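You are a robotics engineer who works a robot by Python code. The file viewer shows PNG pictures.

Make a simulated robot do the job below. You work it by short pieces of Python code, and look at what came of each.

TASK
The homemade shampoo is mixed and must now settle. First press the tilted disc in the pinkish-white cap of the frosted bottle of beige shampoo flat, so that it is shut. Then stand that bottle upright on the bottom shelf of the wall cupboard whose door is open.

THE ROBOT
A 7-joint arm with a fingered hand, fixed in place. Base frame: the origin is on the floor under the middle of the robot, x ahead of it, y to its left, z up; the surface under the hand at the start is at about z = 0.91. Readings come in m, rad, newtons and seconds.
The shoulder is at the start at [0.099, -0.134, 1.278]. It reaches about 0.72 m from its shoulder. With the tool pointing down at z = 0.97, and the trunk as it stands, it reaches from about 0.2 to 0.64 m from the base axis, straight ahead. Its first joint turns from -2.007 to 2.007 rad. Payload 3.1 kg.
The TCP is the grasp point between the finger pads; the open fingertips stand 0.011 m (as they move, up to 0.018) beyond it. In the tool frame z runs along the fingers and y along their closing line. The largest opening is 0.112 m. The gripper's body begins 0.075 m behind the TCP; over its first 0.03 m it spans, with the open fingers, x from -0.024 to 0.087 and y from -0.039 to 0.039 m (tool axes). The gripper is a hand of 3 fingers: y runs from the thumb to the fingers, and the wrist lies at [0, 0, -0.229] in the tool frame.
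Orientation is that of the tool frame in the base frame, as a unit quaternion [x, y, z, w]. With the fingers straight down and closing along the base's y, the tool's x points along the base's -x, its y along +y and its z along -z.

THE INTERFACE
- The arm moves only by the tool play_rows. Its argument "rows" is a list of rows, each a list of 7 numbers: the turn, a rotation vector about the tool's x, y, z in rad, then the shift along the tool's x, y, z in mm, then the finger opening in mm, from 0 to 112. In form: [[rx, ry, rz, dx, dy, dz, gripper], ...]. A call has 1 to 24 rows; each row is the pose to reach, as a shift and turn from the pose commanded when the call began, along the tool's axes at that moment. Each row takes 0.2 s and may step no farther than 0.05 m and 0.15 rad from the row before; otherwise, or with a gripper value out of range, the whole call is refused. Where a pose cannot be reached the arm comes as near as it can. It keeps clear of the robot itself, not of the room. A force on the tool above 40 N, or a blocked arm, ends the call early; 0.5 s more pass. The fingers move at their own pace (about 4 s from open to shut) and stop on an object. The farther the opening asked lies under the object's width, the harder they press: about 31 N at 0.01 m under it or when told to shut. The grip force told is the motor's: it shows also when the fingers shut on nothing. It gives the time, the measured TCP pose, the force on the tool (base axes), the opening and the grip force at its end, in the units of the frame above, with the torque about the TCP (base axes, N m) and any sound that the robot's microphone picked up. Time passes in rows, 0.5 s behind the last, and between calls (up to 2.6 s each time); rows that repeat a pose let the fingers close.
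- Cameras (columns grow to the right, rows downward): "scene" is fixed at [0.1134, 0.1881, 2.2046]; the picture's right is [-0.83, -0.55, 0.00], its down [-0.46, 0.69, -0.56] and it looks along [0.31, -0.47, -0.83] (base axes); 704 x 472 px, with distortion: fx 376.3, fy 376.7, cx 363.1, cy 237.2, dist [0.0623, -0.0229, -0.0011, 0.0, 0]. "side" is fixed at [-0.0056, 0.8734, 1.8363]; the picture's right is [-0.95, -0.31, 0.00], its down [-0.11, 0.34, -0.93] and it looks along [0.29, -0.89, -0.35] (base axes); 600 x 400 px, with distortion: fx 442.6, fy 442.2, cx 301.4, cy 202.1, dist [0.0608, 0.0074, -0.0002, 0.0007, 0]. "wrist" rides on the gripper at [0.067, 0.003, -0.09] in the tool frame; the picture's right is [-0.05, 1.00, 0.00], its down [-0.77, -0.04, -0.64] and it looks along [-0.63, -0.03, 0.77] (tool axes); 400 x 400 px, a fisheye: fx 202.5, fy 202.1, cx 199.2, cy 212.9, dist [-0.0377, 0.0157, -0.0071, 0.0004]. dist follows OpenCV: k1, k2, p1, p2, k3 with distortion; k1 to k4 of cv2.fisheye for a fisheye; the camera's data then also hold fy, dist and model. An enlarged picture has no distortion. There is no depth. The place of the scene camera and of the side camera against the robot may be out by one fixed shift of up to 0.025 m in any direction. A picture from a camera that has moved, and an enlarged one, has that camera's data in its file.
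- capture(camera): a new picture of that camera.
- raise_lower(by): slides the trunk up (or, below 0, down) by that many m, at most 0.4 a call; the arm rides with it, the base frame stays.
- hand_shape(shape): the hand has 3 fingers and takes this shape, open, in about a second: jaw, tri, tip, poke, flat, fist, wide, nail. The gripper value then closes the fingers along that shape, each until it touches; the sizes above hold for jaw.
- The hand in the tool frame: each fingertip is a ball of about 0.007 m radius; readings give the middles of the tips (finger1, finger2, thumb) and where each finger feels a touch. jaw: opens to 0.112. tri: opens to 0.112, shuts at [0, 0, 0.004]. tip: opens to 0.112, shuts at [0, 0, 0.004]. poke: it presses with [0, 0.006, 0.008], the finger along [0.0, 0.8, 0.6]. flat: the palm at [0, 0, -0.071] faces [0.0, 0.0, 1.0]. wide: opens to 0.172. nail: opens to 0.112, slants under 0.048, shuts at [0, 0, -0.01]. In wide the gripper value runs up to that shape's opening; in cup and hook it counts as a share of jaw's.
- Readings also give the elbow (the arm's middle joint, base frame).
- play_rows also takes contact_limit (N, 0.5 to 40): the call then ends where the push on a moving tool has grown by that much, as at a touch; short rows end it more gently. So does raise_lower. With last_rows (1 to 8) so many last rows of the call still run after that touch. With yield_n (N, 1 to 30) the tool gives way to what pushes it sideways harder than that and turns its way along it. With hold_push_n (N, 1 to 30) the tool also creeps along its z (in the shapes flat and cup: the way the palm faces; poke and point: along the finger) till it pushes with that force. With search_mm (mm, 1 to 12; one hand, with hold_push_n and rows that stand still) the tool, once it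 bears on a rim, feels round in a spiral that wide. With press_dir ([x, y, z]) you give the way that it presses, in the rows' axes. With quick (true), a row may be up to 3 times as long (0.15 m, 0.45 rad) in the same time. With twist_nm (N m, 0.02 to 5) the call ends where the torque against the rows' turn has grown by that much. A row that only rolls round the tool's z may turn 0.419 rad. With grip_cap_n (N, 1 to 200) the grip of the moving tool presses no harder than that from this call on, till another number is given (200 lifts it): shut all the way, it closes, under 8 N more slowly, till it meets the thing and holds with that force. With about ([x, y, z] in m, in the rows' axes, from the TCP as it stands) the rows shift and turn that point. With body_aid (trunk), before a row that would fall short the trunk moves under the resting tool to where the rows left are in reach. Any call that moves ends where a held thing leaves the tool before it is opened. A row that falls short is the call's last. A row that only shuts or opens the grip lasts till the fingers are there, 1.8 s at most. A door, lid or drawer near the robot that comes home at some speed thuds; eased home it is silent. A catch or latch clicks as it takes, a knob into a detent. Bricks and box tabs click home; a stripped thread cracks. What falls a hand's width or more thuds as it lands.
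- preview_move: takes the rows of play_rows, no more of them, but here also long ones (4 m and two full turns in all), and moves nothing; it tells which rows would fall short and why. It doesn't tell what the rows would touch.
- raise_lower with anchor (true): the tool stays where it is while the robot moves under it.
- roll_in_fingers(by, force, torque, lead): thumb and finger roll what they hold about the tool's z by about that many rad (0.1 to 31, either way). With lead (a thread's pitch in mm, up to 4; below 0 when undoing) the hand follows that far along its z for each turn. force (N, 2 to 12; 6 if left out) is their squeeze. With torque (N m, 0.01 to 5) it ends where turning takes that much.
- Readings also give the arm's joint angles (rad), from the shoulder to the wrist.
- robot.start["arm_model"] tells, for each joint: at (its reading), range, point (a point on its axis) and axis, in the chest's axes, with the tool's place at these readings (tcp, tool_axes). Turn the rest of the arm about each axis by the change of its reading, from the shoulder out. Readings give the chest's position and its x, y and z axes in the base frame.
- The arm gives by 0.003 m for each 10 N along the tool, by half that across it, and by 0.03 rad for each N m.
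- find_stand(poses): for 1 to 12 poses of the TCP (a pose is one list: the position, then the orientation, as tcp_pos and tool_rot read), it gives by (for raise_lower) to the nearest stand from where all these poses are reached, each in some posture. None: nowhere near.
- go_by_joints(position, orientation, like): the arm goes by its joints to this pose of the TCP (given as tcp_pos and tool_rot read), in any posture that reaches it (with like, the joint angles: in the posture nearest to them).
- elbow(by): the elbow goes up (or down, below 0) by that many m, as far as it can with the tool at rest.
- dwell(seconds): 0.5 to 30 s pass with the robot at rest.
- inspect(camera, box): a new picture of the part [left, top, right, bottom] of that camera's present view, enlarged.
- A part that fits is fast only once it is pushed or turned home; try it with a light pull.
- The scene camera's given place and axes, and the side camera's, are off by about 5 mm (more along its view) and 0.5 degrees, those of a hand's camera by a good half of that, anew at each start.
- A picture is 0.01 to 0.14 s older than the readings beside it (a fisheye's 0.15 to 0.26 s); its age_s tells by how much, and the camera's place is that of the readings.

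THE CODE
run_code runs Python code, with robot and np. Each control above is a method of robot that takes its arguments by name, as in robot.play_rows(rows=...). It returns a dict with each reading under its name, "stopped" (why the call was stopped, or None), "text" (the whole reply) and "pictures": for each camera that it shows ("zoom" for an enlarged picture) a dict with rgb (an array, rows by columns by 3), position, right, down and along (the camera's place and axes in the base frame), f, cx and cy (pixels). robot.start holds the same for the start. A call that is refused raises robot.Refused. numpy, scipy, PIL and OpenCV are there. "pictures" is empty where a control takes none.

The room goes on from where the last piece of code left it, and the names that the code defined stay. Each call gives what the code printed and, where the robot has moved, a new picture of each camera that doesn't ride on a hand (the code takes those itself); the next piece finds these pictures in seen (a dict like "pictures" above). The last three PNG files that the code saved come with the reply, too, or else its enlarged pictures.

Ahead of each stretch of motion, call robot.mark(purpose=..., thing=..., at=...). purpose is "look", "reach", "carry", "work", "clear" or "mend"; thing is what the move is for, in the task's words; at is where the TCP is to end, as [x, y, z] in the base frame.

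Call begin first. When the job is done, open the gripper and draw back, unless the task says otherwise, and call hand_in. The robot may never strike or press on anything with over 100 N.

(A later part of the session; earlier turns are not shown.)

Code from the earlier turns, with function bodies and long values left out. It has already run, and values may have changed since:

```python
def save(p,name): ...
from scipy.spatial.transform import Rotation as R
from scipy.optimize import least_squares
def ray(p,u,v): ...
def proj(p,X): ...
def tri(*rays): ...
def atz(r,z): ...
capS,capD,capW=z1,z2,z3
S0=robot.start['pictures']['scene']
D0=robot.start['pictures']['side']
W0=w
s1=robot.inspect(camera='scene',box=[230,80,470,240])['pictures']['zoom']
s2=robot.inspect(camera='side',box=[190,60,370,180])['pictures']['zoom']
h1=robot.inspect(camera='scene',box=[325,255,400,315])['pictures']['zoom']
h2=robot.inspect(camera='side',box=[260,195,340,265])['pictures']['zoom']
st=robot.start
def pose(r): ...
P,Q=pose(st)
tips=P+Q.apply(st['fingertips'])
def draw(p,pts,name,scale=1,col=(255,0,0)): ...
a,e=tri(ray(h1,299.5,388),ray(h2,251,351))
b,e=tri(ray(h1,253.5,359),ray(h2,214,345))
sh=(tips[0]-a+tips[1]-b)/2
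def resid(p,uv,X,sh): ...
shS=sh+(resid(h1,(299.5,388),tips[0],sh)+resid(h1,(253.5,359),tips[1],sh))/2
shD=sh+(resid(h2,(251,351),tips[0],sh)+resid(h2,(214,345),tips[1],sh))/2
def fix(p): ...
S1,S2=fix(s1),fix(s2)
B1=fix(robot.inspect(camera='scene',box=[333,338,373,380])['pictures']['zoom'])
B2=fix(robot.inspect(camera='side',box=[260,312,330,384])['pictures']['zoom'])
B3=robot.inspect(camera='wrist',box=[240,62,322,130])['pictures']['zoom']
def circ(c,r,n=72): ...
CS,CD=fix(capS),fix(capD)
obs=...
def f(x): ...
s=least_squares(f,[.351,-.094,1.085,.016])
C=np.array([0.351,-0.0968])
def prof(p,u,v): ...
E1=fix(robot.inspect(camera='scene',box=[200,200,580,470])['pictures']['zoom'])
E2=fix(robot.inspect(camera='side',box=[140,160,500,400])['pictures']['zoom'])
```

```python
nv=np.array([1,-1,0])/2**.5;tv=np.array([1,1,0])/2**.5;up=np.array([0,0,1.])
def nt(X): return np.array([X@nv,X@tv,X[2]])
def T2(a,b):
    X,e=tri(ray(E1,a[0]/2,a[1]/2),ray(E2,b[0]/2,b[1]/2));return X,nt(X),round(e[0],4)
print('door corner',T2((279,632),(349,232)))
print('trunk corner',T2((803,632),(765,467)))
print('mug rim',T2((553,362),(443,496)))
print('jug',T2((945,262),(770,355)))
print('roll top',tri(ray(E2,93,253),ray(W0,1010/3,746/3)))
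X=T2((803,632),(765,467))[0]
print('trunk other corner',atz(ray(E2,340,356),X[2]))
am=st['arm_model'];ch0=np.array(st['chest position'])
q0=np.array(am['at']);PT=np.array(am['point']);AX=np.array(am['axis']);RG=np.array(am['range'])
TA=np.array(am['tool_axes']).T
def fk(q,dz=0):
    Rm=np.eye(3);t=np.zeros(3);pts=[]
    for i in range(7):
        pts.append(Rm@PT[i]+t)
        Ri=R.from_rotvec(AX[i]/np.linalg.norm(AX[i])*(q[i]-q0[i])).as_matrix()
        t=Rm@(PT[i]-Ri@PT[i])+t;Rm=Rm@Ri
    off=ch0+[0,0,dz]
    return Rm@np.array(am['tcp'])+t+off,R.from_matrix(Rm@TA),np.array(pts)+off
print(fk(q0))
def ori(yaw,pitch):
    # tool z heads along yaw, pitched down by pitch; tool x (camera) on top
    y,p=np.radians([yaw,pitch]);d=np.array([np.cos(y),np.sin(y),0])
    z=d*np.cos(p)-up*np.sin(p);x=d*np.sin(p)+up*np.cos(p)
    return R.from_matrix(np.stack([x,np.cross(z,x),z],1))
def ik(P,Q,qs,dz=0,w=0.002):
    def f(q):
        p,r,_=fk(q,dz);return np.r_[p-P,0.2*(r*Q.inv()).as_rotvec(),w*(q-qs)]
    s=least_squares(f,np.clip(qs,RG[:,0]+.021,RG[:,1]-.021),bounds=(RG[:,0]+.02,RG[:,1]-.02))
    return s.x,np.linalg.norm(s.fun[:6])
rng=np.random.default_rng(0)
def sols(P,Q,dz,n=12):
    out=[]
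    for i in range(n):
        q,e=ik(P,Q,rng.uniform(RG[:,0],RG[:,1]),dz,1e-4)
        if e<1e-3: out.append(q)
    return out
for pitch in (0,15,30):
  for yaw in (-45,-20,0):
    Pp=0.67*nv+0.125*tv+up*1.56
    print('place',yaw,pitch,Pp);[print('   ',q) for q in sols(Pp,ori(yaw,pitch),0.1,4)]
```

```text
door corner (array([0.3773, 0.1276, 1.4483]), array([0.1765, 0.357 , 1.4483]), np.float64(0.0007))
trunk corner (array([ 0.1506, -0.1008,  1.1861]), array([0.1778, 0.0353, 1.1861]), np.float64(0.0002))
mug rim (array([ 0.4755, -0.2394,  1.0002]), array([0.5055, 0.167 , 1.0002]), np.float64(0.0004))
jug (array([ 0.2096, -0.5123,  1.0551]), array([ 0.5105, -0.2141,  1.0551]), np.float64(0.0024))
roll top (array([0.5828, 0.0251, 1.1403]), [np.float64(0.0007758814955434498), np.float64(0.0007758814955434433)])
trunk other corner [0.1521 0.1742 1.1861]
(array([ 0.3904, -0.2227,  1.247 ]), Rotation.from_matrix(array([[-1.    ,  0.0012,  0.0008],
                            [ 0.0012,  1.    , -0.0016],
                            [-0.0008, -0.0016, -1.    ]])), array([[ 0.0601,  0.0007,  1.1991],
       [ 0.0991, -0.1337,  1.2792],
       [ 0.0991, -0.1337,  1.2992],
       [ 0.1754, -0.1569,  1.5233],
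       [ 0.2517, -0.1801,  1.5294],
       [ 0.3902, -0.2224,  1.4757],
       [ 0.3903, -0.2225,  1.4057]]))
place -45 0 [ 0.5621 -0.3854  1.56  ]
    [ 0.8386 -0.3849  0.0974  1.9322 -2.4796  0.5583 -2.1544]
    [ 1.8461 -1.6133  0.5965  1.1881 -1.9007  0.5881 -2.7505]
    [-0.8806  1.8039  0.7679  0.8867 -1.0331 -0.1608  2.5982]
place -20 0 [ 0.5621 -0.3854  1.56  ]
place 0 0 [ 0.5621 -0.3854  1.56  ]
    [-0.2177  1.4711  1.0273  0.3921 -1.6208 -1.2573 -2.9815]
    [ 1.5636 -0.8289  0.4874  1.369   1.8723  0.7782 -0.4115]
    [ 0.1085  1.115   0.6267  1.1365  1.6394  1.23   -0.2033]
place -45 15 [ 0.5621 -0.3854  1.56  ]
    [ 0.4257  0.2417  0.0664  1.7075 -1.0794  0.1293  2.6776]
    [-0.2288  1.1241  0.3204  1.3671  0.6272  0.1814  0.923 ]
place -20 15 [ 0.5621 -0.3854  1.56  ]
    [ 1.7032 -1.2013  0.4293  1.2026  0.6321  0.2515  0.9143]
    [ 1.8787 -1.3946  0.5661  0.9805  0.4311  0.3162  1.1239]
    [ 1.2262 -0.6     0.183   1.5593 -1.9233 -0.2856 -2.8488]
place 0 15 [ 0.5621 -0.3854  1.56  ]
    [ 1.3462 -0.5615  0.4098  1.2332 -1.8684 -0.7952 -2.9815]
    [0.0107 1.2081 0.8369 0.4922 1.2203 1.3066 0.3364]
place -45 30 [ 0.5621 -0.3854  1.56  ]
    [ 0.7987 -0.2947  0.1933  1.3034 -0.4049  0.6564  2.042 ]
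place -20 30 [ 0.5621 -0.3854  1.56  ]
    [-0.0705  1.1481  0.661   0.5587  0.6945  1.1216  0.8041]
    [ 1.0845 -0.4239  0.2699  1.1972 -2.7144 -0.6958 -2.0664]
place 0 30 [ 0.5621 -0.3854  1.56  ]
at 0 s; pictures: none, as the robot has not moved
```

```python
def rows_from(P0,Q0,poses,g):
    out=[]
    for i,(p,q) in enumerate(poses):
        gi=g[i] if hasattr(g,'__len__') else g
        out.append([*map(float,(Q0.inv()*q).as_rotvec()),*map(float,Q0.inv().apply(np.array(p)-P0)*1000),float(gi)])
    return out
def W(n,t,z): return n*nv+t*tv+z*up
BC=np.array([0.351,-0.094,0])
key=[(np.array([0.353,-0.103,1.13]),135,90),(np.array([0.353,-0.103,1.095]),135,90),(np.array([0.353,-0.103,1.125]),135,90),
 (BC-0.06*tv+up*1.11,90,50),(BC-0.075*tv+up*1.0,45,5),(BC+up*0.99,45,5),(BC+up*1.06,45,5),
 (W(.43,.18,1.22),30,5),(W(.49,.16,1.40),10,5),(W(.51,.14,1.565),-20,5),(W(.67,.14,1.565),-25,5),(W(.67,.14,1.545),-25,5)]
q=q0.copy();prev=(P,180,90)
for k in key:
    for s_ in np.linspace(0,1,7)[1:]:
        q,e=ik(prev[0]+(k[0]-prev[0])*s_,ori(prev[1]+(k[1]-prev[1])*s_,prev[2]+(k[2]-prev[2])*s_),q)
    prev=k;pts=fk(q)[2]
    print(k[0],q,round(e,4),'elbow',nt(pts[3]),'wrist',nt(pts[5]))
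r=robot.preview_move(rows=rows_from(P,Q,[(k[0],ori(k[1],k[2])) for k in key],112));print(r['text'])
```

```text
[ 0.353 -0.103  1.13 ] [ 1.1801 -1.2867  0.205   2.31    0.0013  0.6271 -0.6798] 0.0 elbow [0.2217 0.052  1.523 ] wrist [0.3225 0.1767 1.3587]
[ 0.353 -0.103  1.095] [ 1.1839 -1.2912  0.3331  2.3377  0.0015  0.4713 -0.6794] 0.0 elbow [0.239  0.0733 1.5109] wrist [0.3225 0.1767 1.3237]
[ 0.353 -0.103  1.125] [ 1.1817 -1.2886  0.2226  2.3148  0.0012  0.6046 -0.6795] 0.0 elbow [0.2241 0.0548 1.5215] wrist [0.3225 0.1767 1.3537]
[ 0.3086 -0.1364  1.11  ] [ 1.4797 -0.929   0.5683  2.1608  0.7273  0.9687 -1.1427] 0.0 elbow [ 0.3001 -0.0106  1.4798] wrist [0.4185 0.0177 1.2852]
[ 0.298 -0.147  1.   ] [ 1.7227 -0.6734  1.6526  1.7908  1.3436  1.4097 -1.8648] 0.0 elbow [ 0.3488 -0.1304  1.2468] wrist [ 0.3146 -0.1211  1.02  ]
[ 0.351 -0.094  0.99 ] [ 1.5084 -0.7442  1.7192  1.8349  1.6252  1.4994 -1.9834] 0.0 elbow [ 0.3749 -0.0449  1.2314] wrist [ 0.3146 -0.0461  1.01  ]
[ 0.351 -0.094  1.06 ] [ 1.5284 -0.7761  1.4307  2.1594  1.6384  1.5066 -2.0191] 0.0 elbow [ 0.3828 -0.0439  1.2991] wrist [ 0.3146 -0.0461  1.0799]
[ 0.4313 -0.1768  1.22  ] [ 1.4489 -0.6779  0.6622  2.417   1.8412  1.4665 -1.5095] 0.0 elbow [ 0.3233 -0.0408  1.4645] wrist [ 0.371  -0.04    1.2399]
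[ 0.4596 -0.2333  1.4   ] [ 1.409  -0.6831 -0.1128  2.3656  1.9622  1.0055 -0.7656] 0.0 elbow [ 0.1621 -0.0384  1.537 ] wrist [ 0.3592 -0.0266  1.4199]
[ 0.4596 -0.2616  1.565 ] [ 1.5458 -1.3003 -0.2942  1.7869 -0.5397  0.1955  2.1117] 0.0008 elbow [ 0.1121 -0.0722  1.5342] wrist [0.3041 0.0429 1.5855]
[ 0.5728 -0.3748  1.565 ] [ 1.5205 -1.0845  0.3579  1.019  -0.0015  0.2819  1.5727] 0.0 elbow [ 0.2526 -0.012   1.5081] wrist [0.4559 0.0621 1.5849]
[ 0.5728 -0.3748  1.545 ] [ 1.5582 -1.1292  0.3504  1.1213 -0.0393  0.1873  1.6105] 0.0 elbow [ 0.2472 -0.0156  1.509 ] wrist [0.4559 0.0621 1.5649]
would fall short: row 10, 11, 12 (row 10: joint 6 at its end (1 is at the shoulder); short by 0.129 m and 4.485 rad; another posture of the arm reaches the last pose; with body_aid the robot looks for a place from which the rows are in reach)
fingertips at the last pose, as now bent (base frame): [[0.552, -0.432, 1.555], [0.55, -0.431, 1.535], [0.603, -0.318, 1.545]]
at 0 s; pictures: scene, side
```

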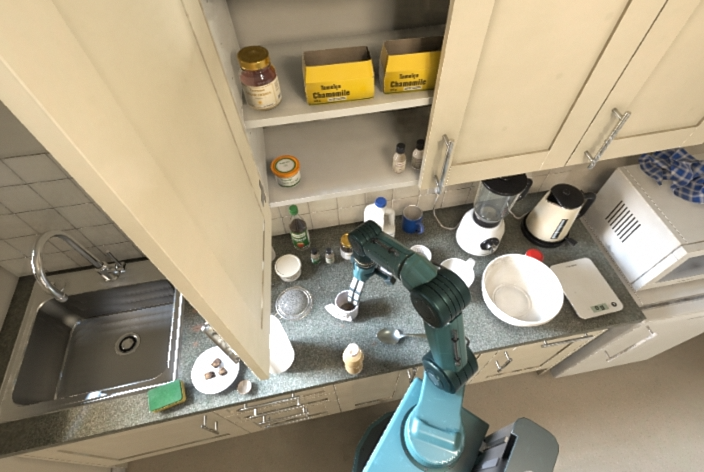

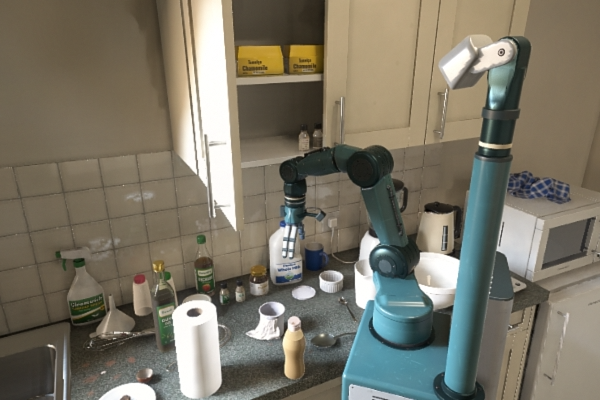

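```python
def sim(key,q,prev,dz=0,show=0):
    for j,k in enumerate(key):
        for s_ in np.linspace(0,1,7)[1:]:
            q,e=ik(prev[0]+(k[0]-prev[0])*s_,ori(prev[1]+(k[1]-prev[1])*s_,prev[2]+(k[2]-prev[2])*s_),q,dz)
        prev=k;pts=fk(q,dz)[2]
        if j>=show: print(k[0],q,round(e,4),'elbow',nt(pts[3]),'wrist',nt(pts[5]))
    return q
for tail in ([(W(.43,.18,1.22),30,5),(W(.50,.17,1.40),15,5),(W(.52,.16,1.565),5,5),(W(.665,.15,1.565),-10,5),(W(.665,.15,1.545),-10,5)],
             [(W(.43,.18,1.22),30,5),(W(.50,.17,1.40),15,5),(W(.52,.16,1.565),0,5),(W(.665,.14,1.565),-15,5),(W(.665,.14,1.545),-15,5)]):
    k2=key[:7]+tail
    sim(k2,q0.copy(),(P,180,90),0,7)
    r=robot.preview_move(rows=rows_from(P,Q,[(k[0],ori(k[1],k[2])) for k in k2],112));print(r['text'])
```

```text
[ 0.4313 -0.1768  1.22  ] [ 1.4489 -0.6779  0.6622  2.417   1.8412  1.4665 -1.5095] 0.0 elbow [ 0.3233 -0.0408  1.4645] wrist [ 0.371  -0.04    1.2399]
[ 0.4738 -0.2333  1.4   ] [ 1.3962 -0.6542 -0.0097  2.2527  1.876   1.0779 -0.7232] 0.0 elbow [ 0.1876 -0.036   1.535 ] wrist [ 0.386  -0.0273  1.4199]
[ 0.4808 -0.2546  1.565 ] [ 1.3169 -0.595  -0.1957  1.702   1.39    0.8224  0.1716] 0.0 elbow [ 0.1495 -0.0288  1.5367] wrist [ 0.3735 -0.0145  1.5848]
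[ 0.5763 -0.3642  1.565 ] [ 1.1034 -0.3841  0.2173  1.223   1.2047  0.5856  0.3787] 0.0 elbow [0.258  0.0047 1.522 ] wrist [0.4783 0.0194 1.5848]
[ 0.5763 -0.3642  1.545 ] [ 1.1495 -0.4496  0.2072  1.3263  1.335   0.5396  0.2228] 0.0 elbow [0.2535 0.     1.5229] wrist [0.4783 0.0194 1.5649]
would fall short: row 11 (row 11: the arm is stretched; short by 0.127 m and 5.271 rad; another posture of the arm reaches the last pose; with body_aid the robot looks for a place from which the rows are in reach)
fingertips at the last pose, as now bent (base frame): [[0.571, -0.425, 1.555], [0.57, -0.425, 1.535], [0.591, -0.301, 1.545]]
[ 0.4313 -0.1768  1.22  ] [ 1.4489 -0.6779  0.6622  2.417   1.8412  1.4665 -1.5095] 0.0 elbow [ 0.3233 -0.0408  1.4645] wrist [ 0.371  -0.04    1.2399]
[ 0.4738 -0.2333  1.4   ] [ 1.3962 -0.6542 -0.0097  2.2527  1.876   1.0779 -0.7232] 0.0 elbow [ 0.1876 -0.036   1.535 ] wrist [ 0.386  -0.0273  1.4199]
[ 0.4808 -0.2546  1.565 ] [ 1.2812 -0.6113 -0.2629  1.7629  1.3441  0.6876  0.2215] 0.0 elbow [ 0.1362 -0.027   1.5353] wrist [ 0.3588 -0.0011  1.5848]
[ 0.5692 -0.3712  1.565 ] [ 1.0851 -0.3832  0.1629  1.2964  1.1547  0.4824  0.422 ] 0.0 elbow [0.2465 0.0076 1.5262] wrist [0.4676 0.0261 1.5848]
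[ 0.5692 -0.3712  1.545 ] [ 1.1433 -0.4666  0.1584  1.3913  1.3101  0.4285  0.2472] 0.0 elbow [0.2427 0.0015 1.5265] wrist [0.4676 0.0262 1.5649]
would fall short: row 11 (row 11: the arm is stretched; short by 0.125 m and 5.166 rad; another posture of the arm reaches the last pose; with body_aid the robot looks for a place from which the rows are in reach)
fingertips at the last pose, as now bent (base frame): [[0.559, -0.431, 1.555], [0.557, -0.431, 1.535], [0.589, -0.31, 1.545]]
at 0 s; pictures: scene, side
```

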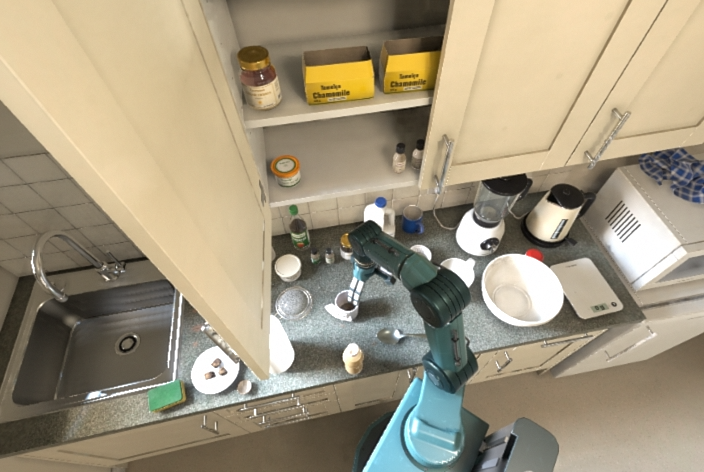

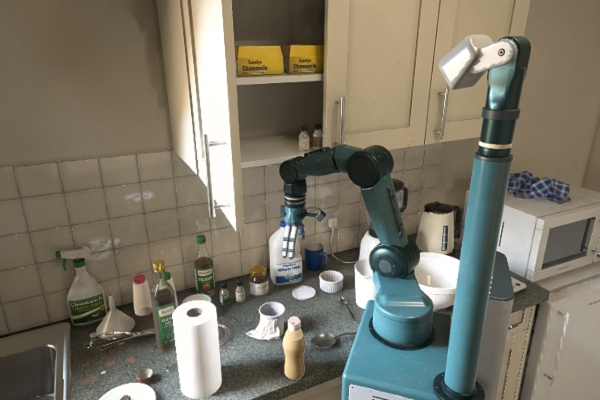

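```python
def unwrap(rows):
    prev=np.zeros(3)
    for r_ in rows:
        v=np.array(r_[:3]);a=np.linalg.norm(v)
        if a>1e-6:
            alt=v/a*(a-2*np.pi)
            if np.linalg.norm(alt-prev)<np.linalg.norm(v-prev): v=alt
        r_[:3]=map(float,v);prev=v
    return rows
r=robot.preview_move(rows=unwrap(rows_from(P,Q,[(k[0],ori(k[1],k[2])) for k in k2],112)));print(r['text'])
# fit disc plane from outlines (each camera with its own rim centre)
obsR=dict(S=obs[0],D=obs[1],W=obs[2])
cen={}
for k,(p,uv) in obsR.items():
    pts=np.array([atz(ray(p,u,v),1.086) for u,v in uv])
    s=least_squares(lambda x:np.linalg.norm(pts[:,:2]-x[:2],axis=1)-x[2],[.35,-.09,.017]);cen[k]=s.x;print(k,s.x)
dis=dict(D=(CD,[(305,78),(250,92),(215,128),(208,155),(360,97),(388,140),(378,178)]),
         W=(capW,[(210,171),(170,190),(146,230),(138,272),(150,300),(170,306),(205,290),(230,250),(238,205)]),
         S=(CS,[(426,235),(410,185),(410,285),(264,235)]))
def f(x):
    az,tl,rad=x[3:];nrm=np.array([-np.cos(az)*np.sin(tl),-np.sin(az)*np.sin(tl),np.cos(tl)]);r=[]
    for k,(p,uv) in dis.items():
        c=np.r_[cen[k][:2],1.086]+x[:3]
        for u,v in uv:
            o,d=ray(p,u,v);X=o+d*((c-o)@nrm)/(d@nrm);r.append(np.linalg.norm(X-c)-rad)
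    return np.array(r)*1000
s=least_squares(f,[0,0,0,-1.4,.3,.015]);print(s.x,np.degrees(s.x[3:5]),s.fun)
print('spout',atz(ray(capW,131,258),1.087)[:2]-cen['W'][:2])
```

```text
every row is in reach
fingertips at the last pose, as now bent (base frame): [[0.559, -0.431, 1.555], [0.557, -0.431, 1.535], [0.589, -0.31, 1.545]]
S [ 0.35   -0.0962  0.0168]
D [ 0.3495 -0.0915  0.0171]
W [ 0.3528 -0.0913  0.0169]
[ 0.      0.0005  0.0008 -1.3256  0.2801  0.0152] [-75.9516  16.0512] [ 0.0853 -0.1414  0.0399  0.3825  0.0605  0.3732 -0.0472  0.3613  0.4742
 -0.0959  0.0504 -0.1107 -0.3469  0.2155 -0.2055  0.0655 -0.357  -0.0528
 -0.7422 -0.0088]
spout [ 0.0028 -0.0142]
at 0 s; pictures: scene, side
```

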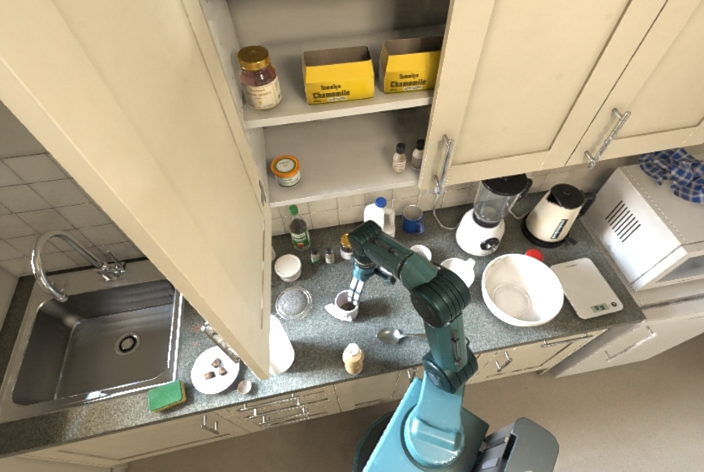

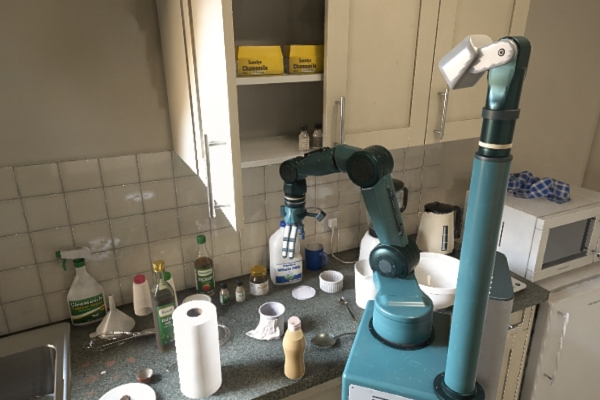

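```python
robot.mark(purpose='reach',thing='tilted disc in the cap of the shampoo bottle',at=[0.353,-0.102,1.115])
r=robot.hand_shape(shape='poke');print(r['text'])
h3=fix(robot.inspect(camera='side',box=[260,195,340,265])['pictures']['zoom'])
w1=robot.capture(camera='wrist')['pictures']['wrist']
P1,Q1=pose(r);tp=P1+Q1.apply(r['fingertips'])
draw(h3,tp,'a.png',2);draw(w1,tp,'b.png',2)
```

```text
t: 1.6
tcp_pos: [0.3904, -0.2243, 1.2455]
tool_rot: [0.001, 1.0, 0.0, 0.0]
force: [0.5, 0.5, -0.4]
torque: [-0.02, 0.02, -0.01]
finger_gap: 0.0
grasp_force: 0.1
shape: poke
fingertips: [[0.0104, 0.0121, -0.0152], [-0.0097, 0.0118, -0.015], [0.0, 0.0212, -0.0126]]
joint angles: [1.288, -0.991, 0.202, 1.723, 0.0, 1.216, -1.866]
elbow: [0.1762, -0.1583, 1.5231]
trunk travel left (down, up): [-0.875, 0.115]
chest position: [0.0007, -0.0001, 1.299]
chest axes: [[1.0, 0.0, -0.0005], [0.0, 1.0, 0.0006], [0.0005, -0.0006, 1.0]]
at 2 s; pictures: scene, side, a.png, b.png
```

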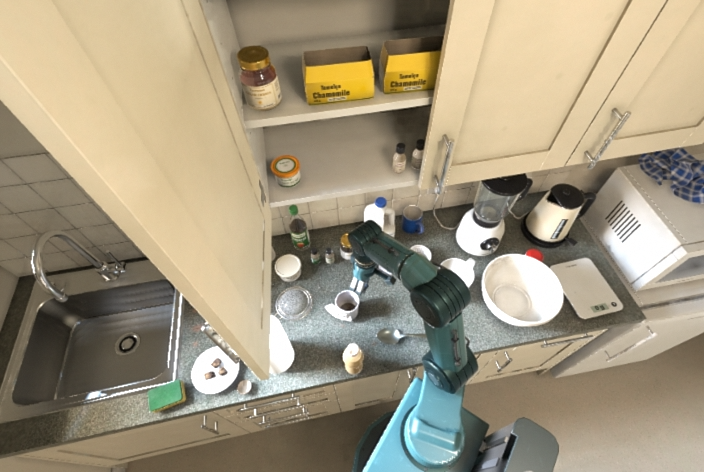

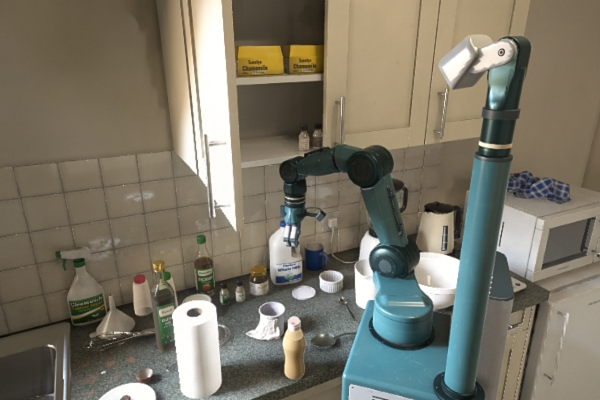

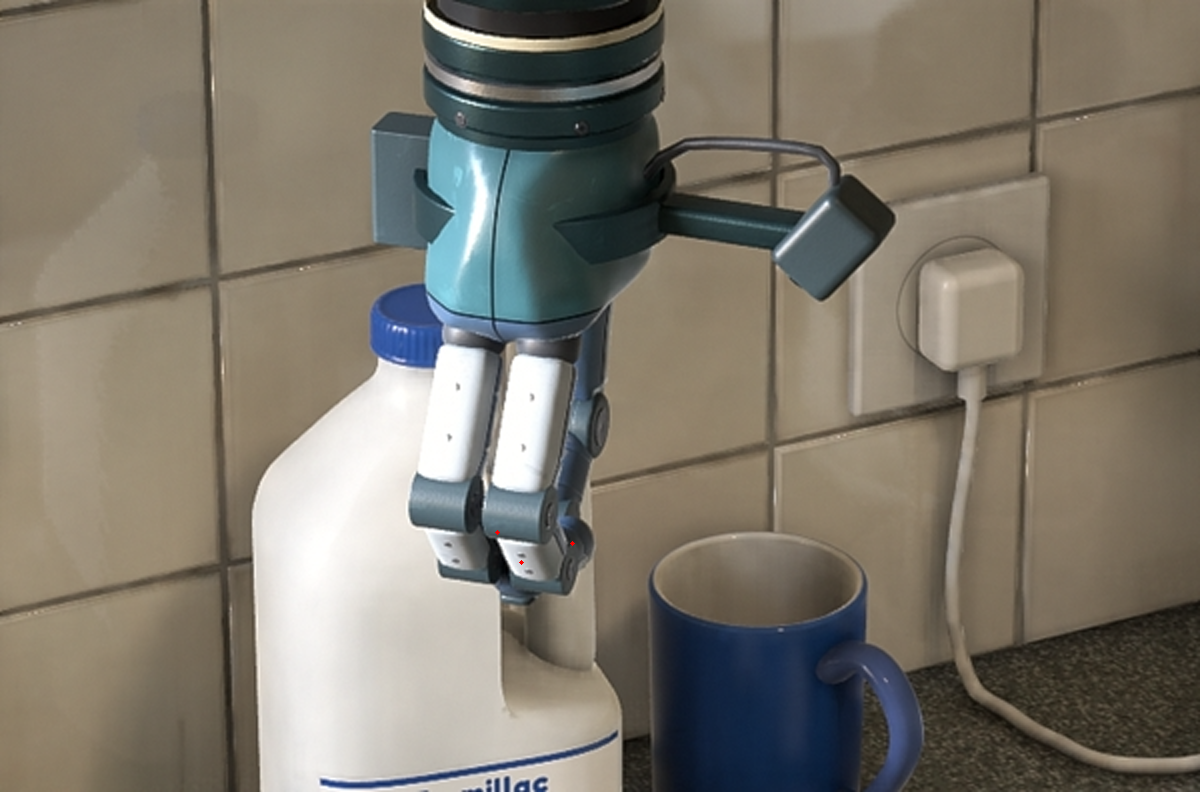

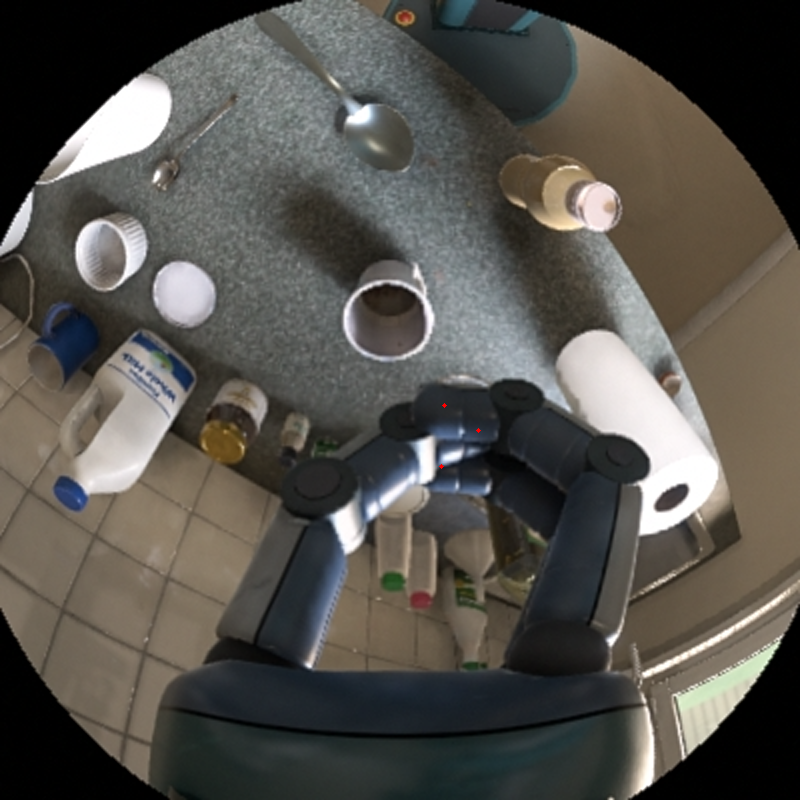

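```python
r=robot.capture(camera='wrist');print(r['text'])
w1=r['pictures']['wrist']
zz=robot.inspect(camera='wrist',box=[120,150,340,320])['pictures']['zoom']
draw(zz,None,'a.png',2)
```

```text
taken
at 2 s; pictures: a.png
```

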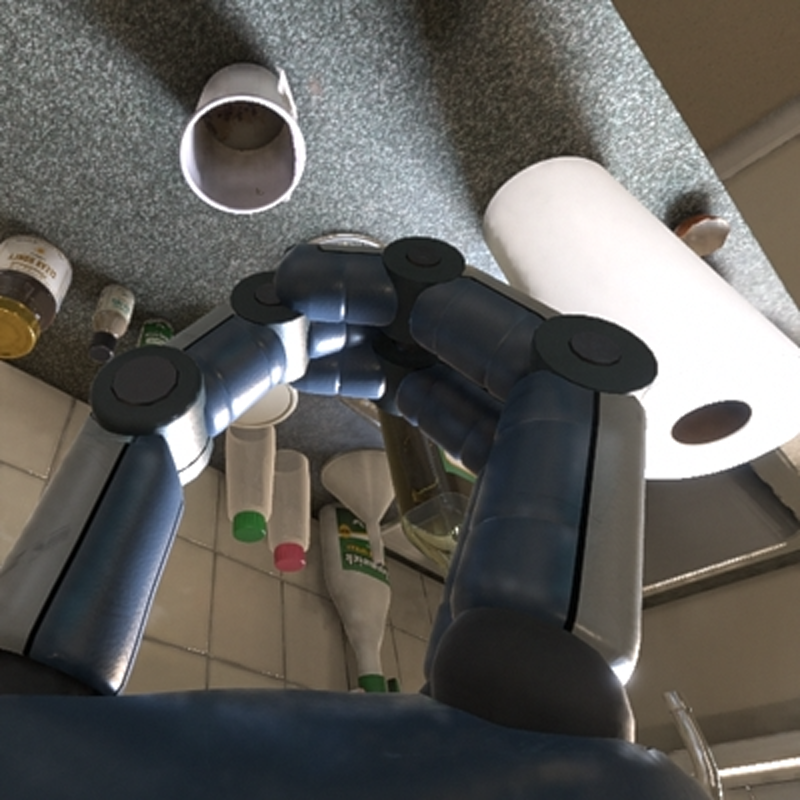

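```python
def tool_at_x(p,u,v,x,Pp,Qq):
    o,d=ray(p,u,v);o=Qq.inv().apply(o-Pp);d=Qq.inv().apply(d);return o+d*(x-o[0])/d[0]
print('thumb mid',tool_at_x(zz,145/2,381/2,0.010,P1,Q1),'dist',tool_at_x(zz,270/2,295/2,0.008,P1,Q1))
print('f1 mid',tool_at_x(zz,597/2,345/2,0.0195,P1,Q1),'dist',tool_at_x(zz,423/2,258/2,0.018,P1,Q1))
print('jaw thumb mid',tool_at_x(W0,272/3,750/3,0.010,P,Q),'dist',tool_at_x(W0,272/3,643/3,0.008,P,Q))
print('jaw f1 mid',tool_at_x(W0,950/3,693/3,0.0195,P,Q),'dist',tool_at_x(W0,935/3,580/3,0.018,P,Q))
print([a for a in dir(robot) if not a.startswith('_')])
for g in (0,112):
    try: print(robot.preview_move(rows=rows_from(P1,Q1,[(np.array([0.353,-0.102,1.13]),ori(135,90))],g))['text'])
    except Exception as ex: print(g,ex)
```

```text
thumb mid [ 0.01   -0.0139 -0.0384] dist [ 0.008   0.0039 -0.0178]
f1 mid [ 0.0195  0.0421 -0.0438] dist [ 0.018   0.027  -0.0228]
jaw thumb mid [ 0.01   -0.0429 -0.0435] dist [ 0.008  -0.0554 -0.0175]
jaw f1 mid [ 0.0195  0.0438 -0.0461] dist [ 0.018   0.0545 -0.0203]
['Refused', 'start']
every row is in reach
fingertips at the last pose, as now bent (base frame): [[0.354, -0.086, 1.146], [0.368, -0.1, 1.146], [0.368, -0.086, 1.142]]
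every row is in reach
fingertips at the last pose, as now bent (base frame): [[0.354, -0.086, 1.146], [0.368, -0.1, 1.146], [0.368, -0.086, 1.142]]
at 2 s; pictures: scene, side
```

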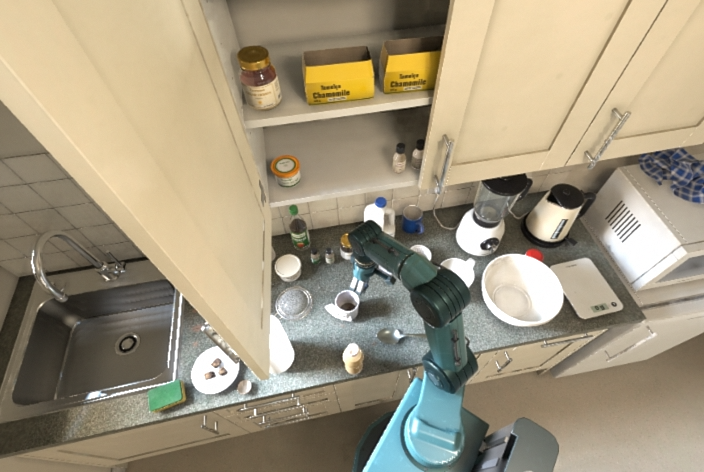

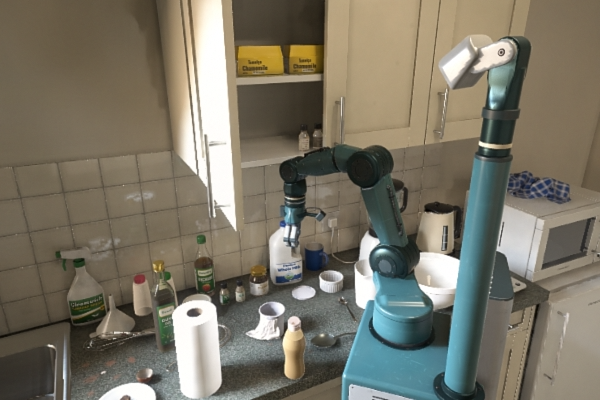

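```python
from scipy.interpolate import PchipInterpolator,CubicSpline
def path(keys,vmax=0.04,wmax=0.135,ramp=2.5,N=None):
    # keys: (pos,yaw,pitch); smooth curve through them with eased ends
    K=np.array([np.r_[k[0],k[1],k[2]] for k in keys])
    def cost(a,b): return max(np.linalg.norm(a[:3]-b[:3])/vmax,(ori(*a[3:]).inv()*ori(*b[3:])).magnitude()/wmax)
    u=np.r_[0,np.cumsum([cost(a,b) for a,b in zip(K[:-1],K[1:])])]
    sp=PchipInterpolator(u,K);uu=np.linspace(0,u[-1],300);D=sp(uu)
    c=np.r_[0,np.cumsum([cost(a,b) for a,b in zip(D[:-1],D[1:])])]
    n=1
    while True:
        i=np.arange(n);v=np.minimum(1,np.minimum(i+1,n-i)/(ramp+.5))
        if v.sum()>=c[-1]: break
        n+=1
    s=np.cumsum(v)/v.sum()*c[-1]
    return [(d[:3],ori(*d[3:])) for d in sp(np.interp(s,c,uu))]
cmd=(P1,Q1)
def play(poses,g,**kw):
    global cmd,last
    r=robot.play_rows(rows=rows_from(cmd[0],cmd[1],poses,g),**kw);last=r
    cmd=poses[-1] if not r['stopped'] else pose(r)
    print(r['text']);return r
pre=np.array([0.353,-0.102,1.125])
ps=path([(P1,180,90),(pre,135,90)]);print(len(ps))
r=play(ps,112)
P2,Q2=pose(r);tp=P2+Q2.apply(r['fingertips']);print(tp)
w2=robot.capture(camera='wrist')['pictures']['wrist']
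h4=fix(robot.inspect(camera='side',box=[255,270,335,345])['pictures']['zoom'])
rim=circ([0.351,-0.0933,1.086],0.017,24)
draw(w2,np.r_[tp,rim],'a.png',3);draw(h4,np.r_[tp,rim],'b.png',2)
```

```text
8
t: 3.8
tcp_pos: [0.3533, -0.1024, 1.1249]
tool_rot: [0.384, 0.923, 0.0, 0.0]
force: [0.4, -0.5, 0.3]
torque: [-0.02, 0.01, -0.01]
finger_gap: 0.0
grasp_force: 0.0
shape: poke
fingertips: [[0.0097, 0.0144, -0.0275], [-0.0101, 0.0144, -0.0283], [-0.0003, 0.0012, 0.001]]
joint angles: [1.145, -1.251, 0.204, 2.337, -0.002, 0.602, -0.675]
elbow: [0.1967, -0.1178, 1.5218]
joints allow a turn about the tool's z of: [3.84, -2.269]
trunk travel left (down, up): [-0.875, 0.115]
chest position: [0.0009, 0.0004, 1.299]
chest axes: [[1.0, 0.0, -0.0007], [0.0, 1.0, 0.0002], [0.0007, -0.0002, 1.0]]
[[ 0.3567 -0.0854  1.1524]
 [ 0.3706 -0.0994  1.1532]
 [ 0.3544 -0.1018  1.1239]]
at 4 s; pictures: scene, side, a.png, b.png
```

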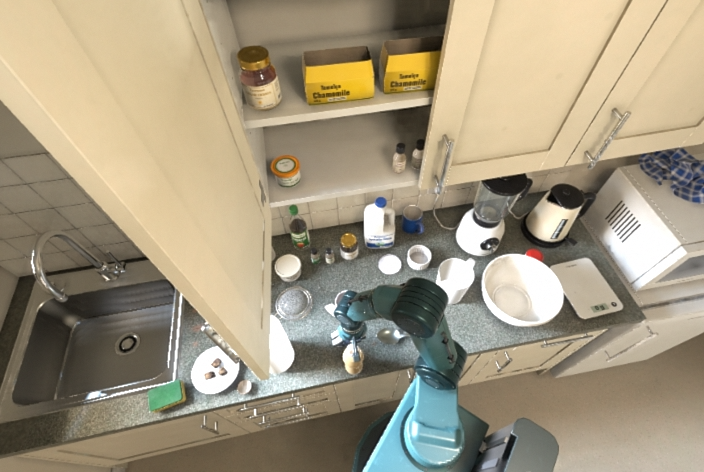

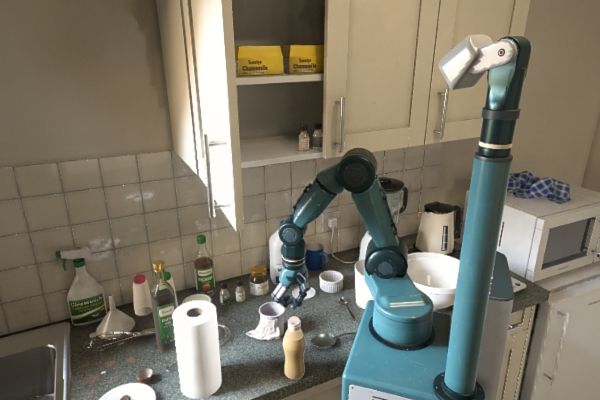

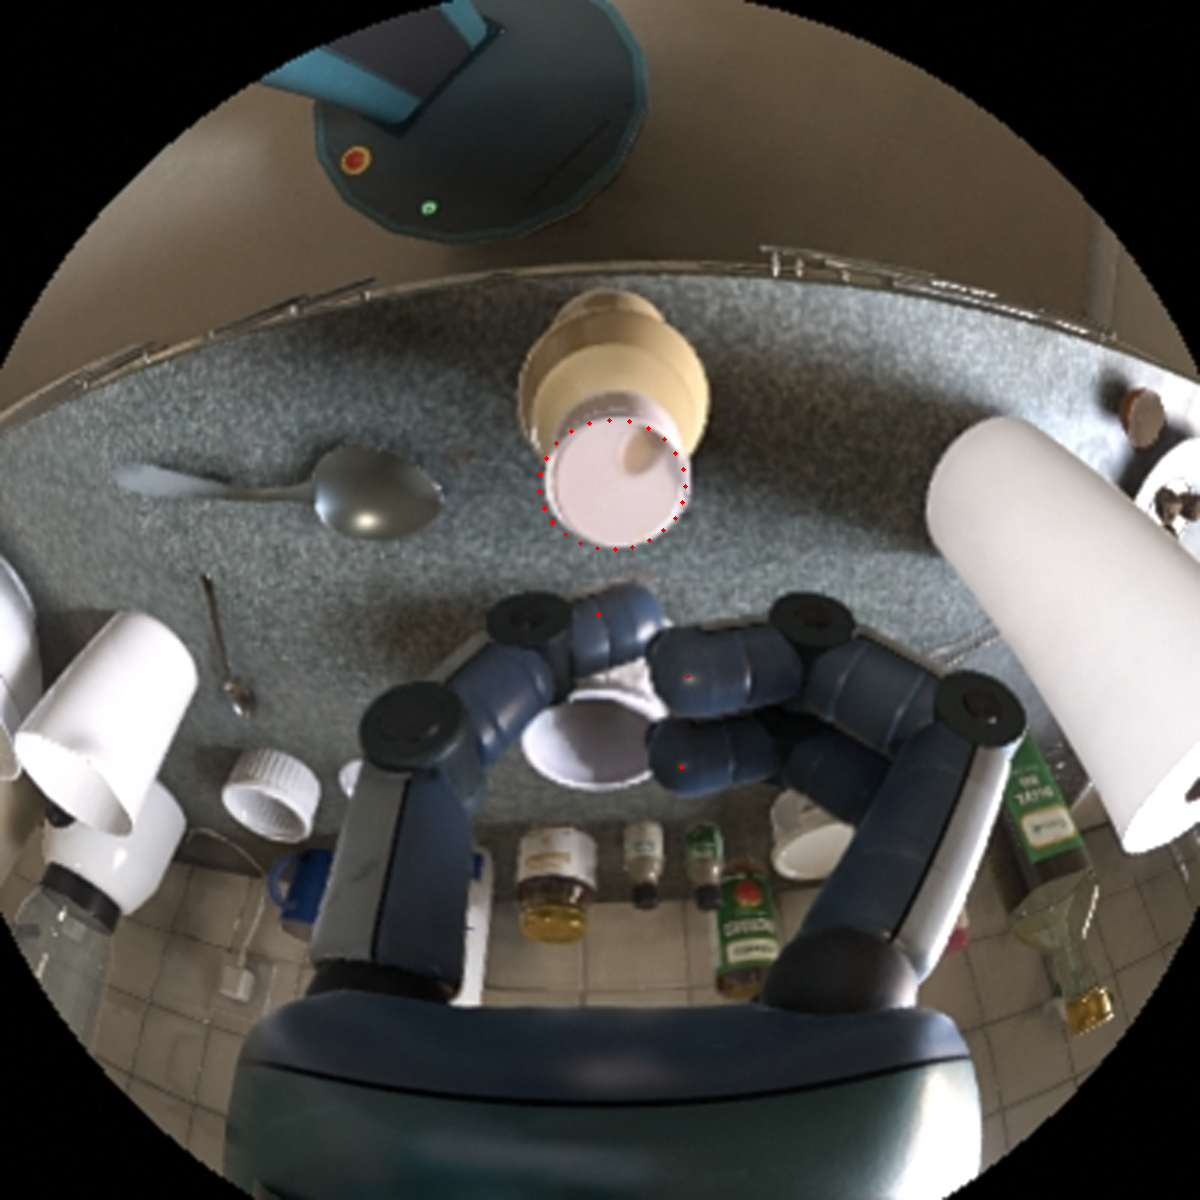

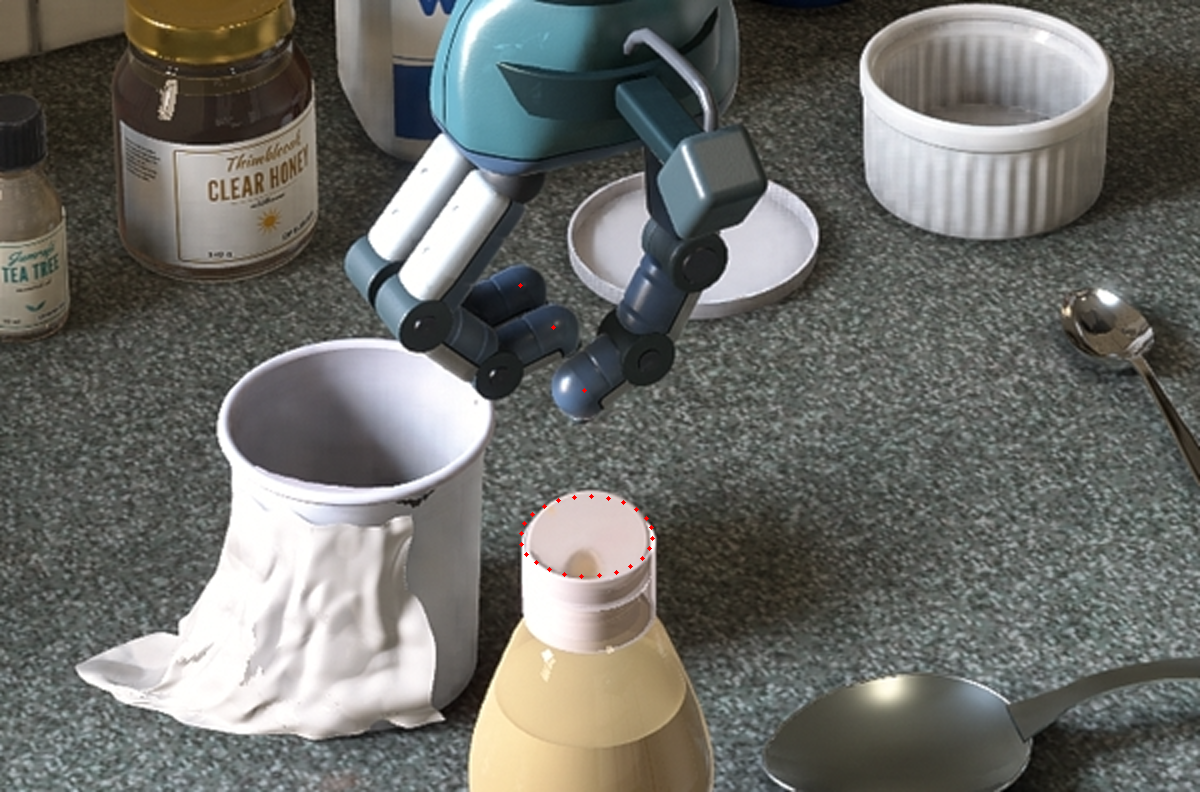

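```python
zc=robot.inspect(camera='wrist',box=[170,125,240,195])['pictures']['zoom']
zf=fix(robot.inspect(camera='side',box=[278,292,310,328])['pictures']['zoom'])
zt=robot.inspect(camera='wrist',box=[155,170,235,250])['pictures']['zoom']
draw(zc,rim,'a.png',2);draw(zf,np.r_[tp,rim],'b.png',2);draw(zt,tp,'c.png',2)
```

```text
at 4 s; pictures: a.png, b.png, c.png
```

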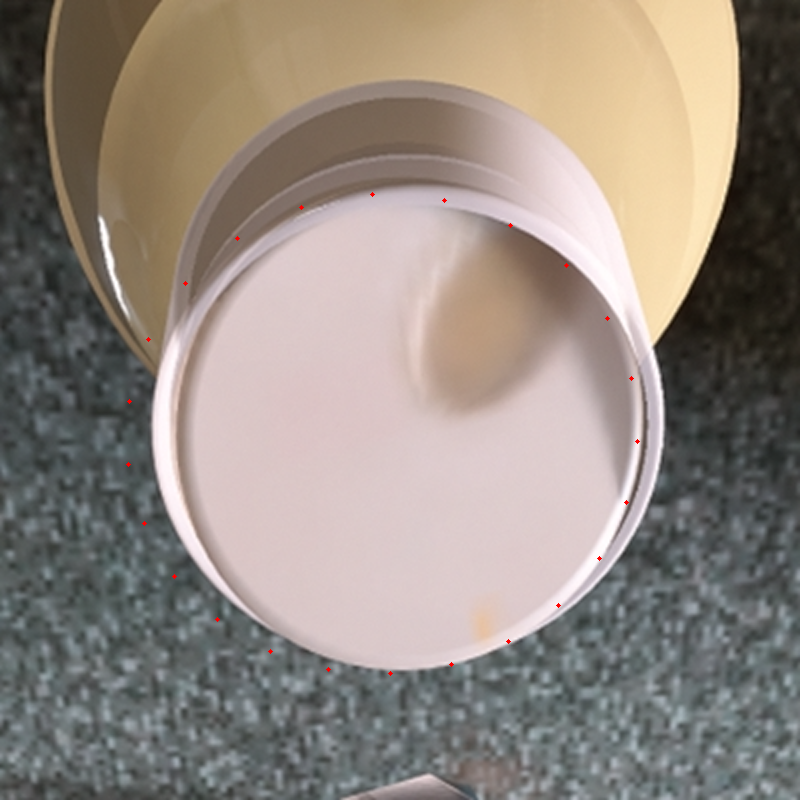

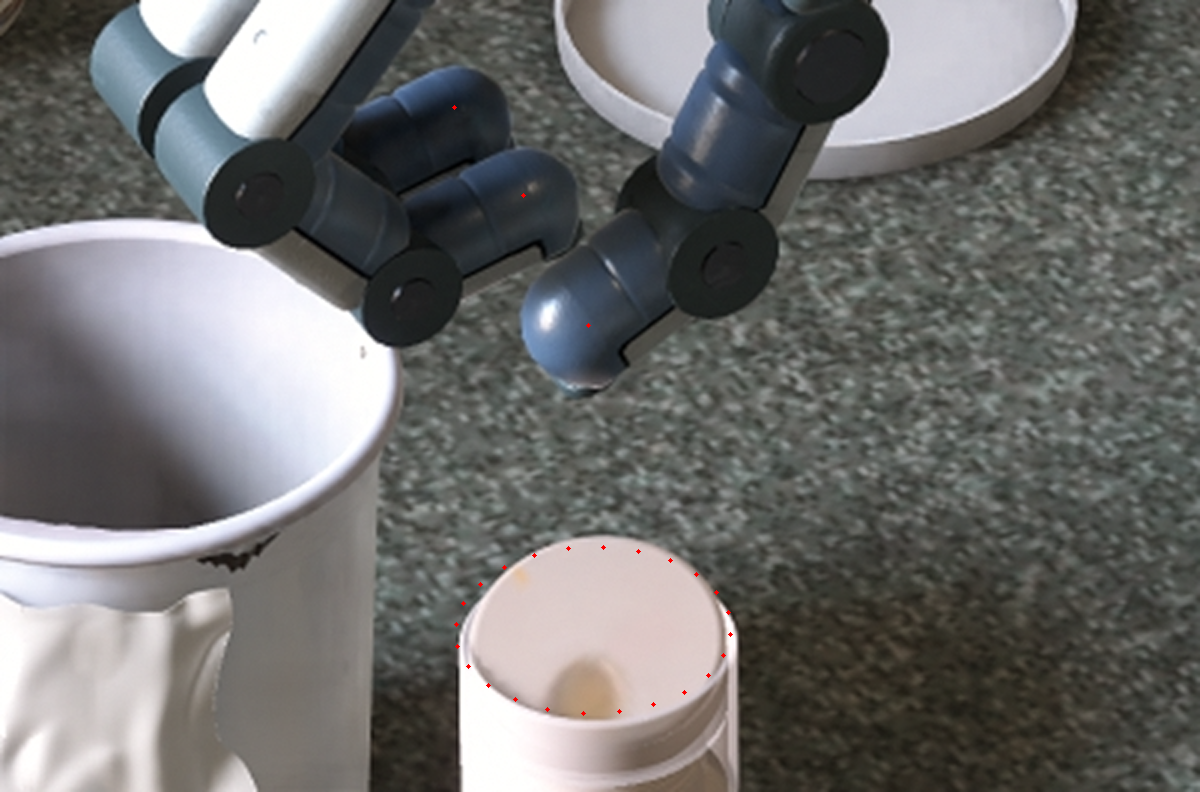

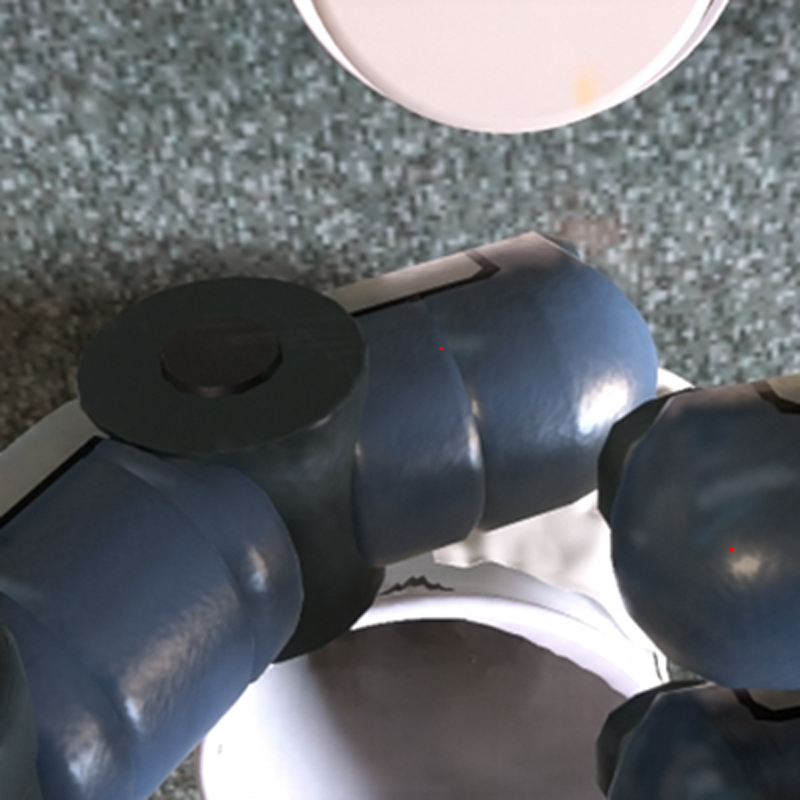

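```python
pp=np.array([0.3533,-0.1018,0]);Qp=ori(135,90)
robot.mark(purpose='reach',thing='tilted disc in the cap of the shampoo bottle',at=[0.3533,-0.1018,1.107])
r=play([(pp+up*z,Qp) for z in (1.119,1.113,1.109,1.107)],112)
def look_cap():
    global zc,zf,tp
    P2,Q2=pose(last);tp=P2+Q2.apply(last['fingertips']);print(tp)
    zc=robot.inspect(camera='wrist',box=[155,130,255,230])['pictures']['zoom']
    zf=fix(robot.inspect(camera='side',box=[278,300,310,336])['pictures']['zoom'])
    draw(zc,np.r_[tp,rim],'a.png',2);draw(zf,np.r_[tp,rim],'b.png',2)
look_cap()
```

```text
t: 5.6
tcp_pos: [0.3531, -0.1022, 1.1064]
tool_rot: [0.382, 0.924, -0.001, 0.0]
force: [-1.0, 1.3, -0.3]
torque: [-0.02, 0.04, 0.0]
finger_gap: 0.0
grasp_force: 0.1
shape: poke
fingertips: [[0.0106, 0.0103, -0.0282], [-0.0105, 0.0088, -0.0281], [-0.0003, 0.0006, 0.0041]]
joint angles: [1.141, -1.251, 0.267, 2.358, -0.003, 0.517, -0.674]
elbow: [0.2155, -0.1178, 1.5178]
joints allow a turn about the tool's z of: [3.84, -2.269]
trunk travel left (down, up): [-0.875, 0.115]
chest position: [0.0007, 0.0, 1.2982]
chest axes: [[1.0, 0.0, -0.0007], [0.0, 1.0, 0.0002], [0.0007, -0.0002, 1.0]]
[[ 0.3529 -0.0874  1.1346]
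 [ 0.3668 -0.1033  1.1345]
 [ 0.3537 -0.102   1.1023]]
at 6 s; pictures: scene, side, a.png, b.png
```

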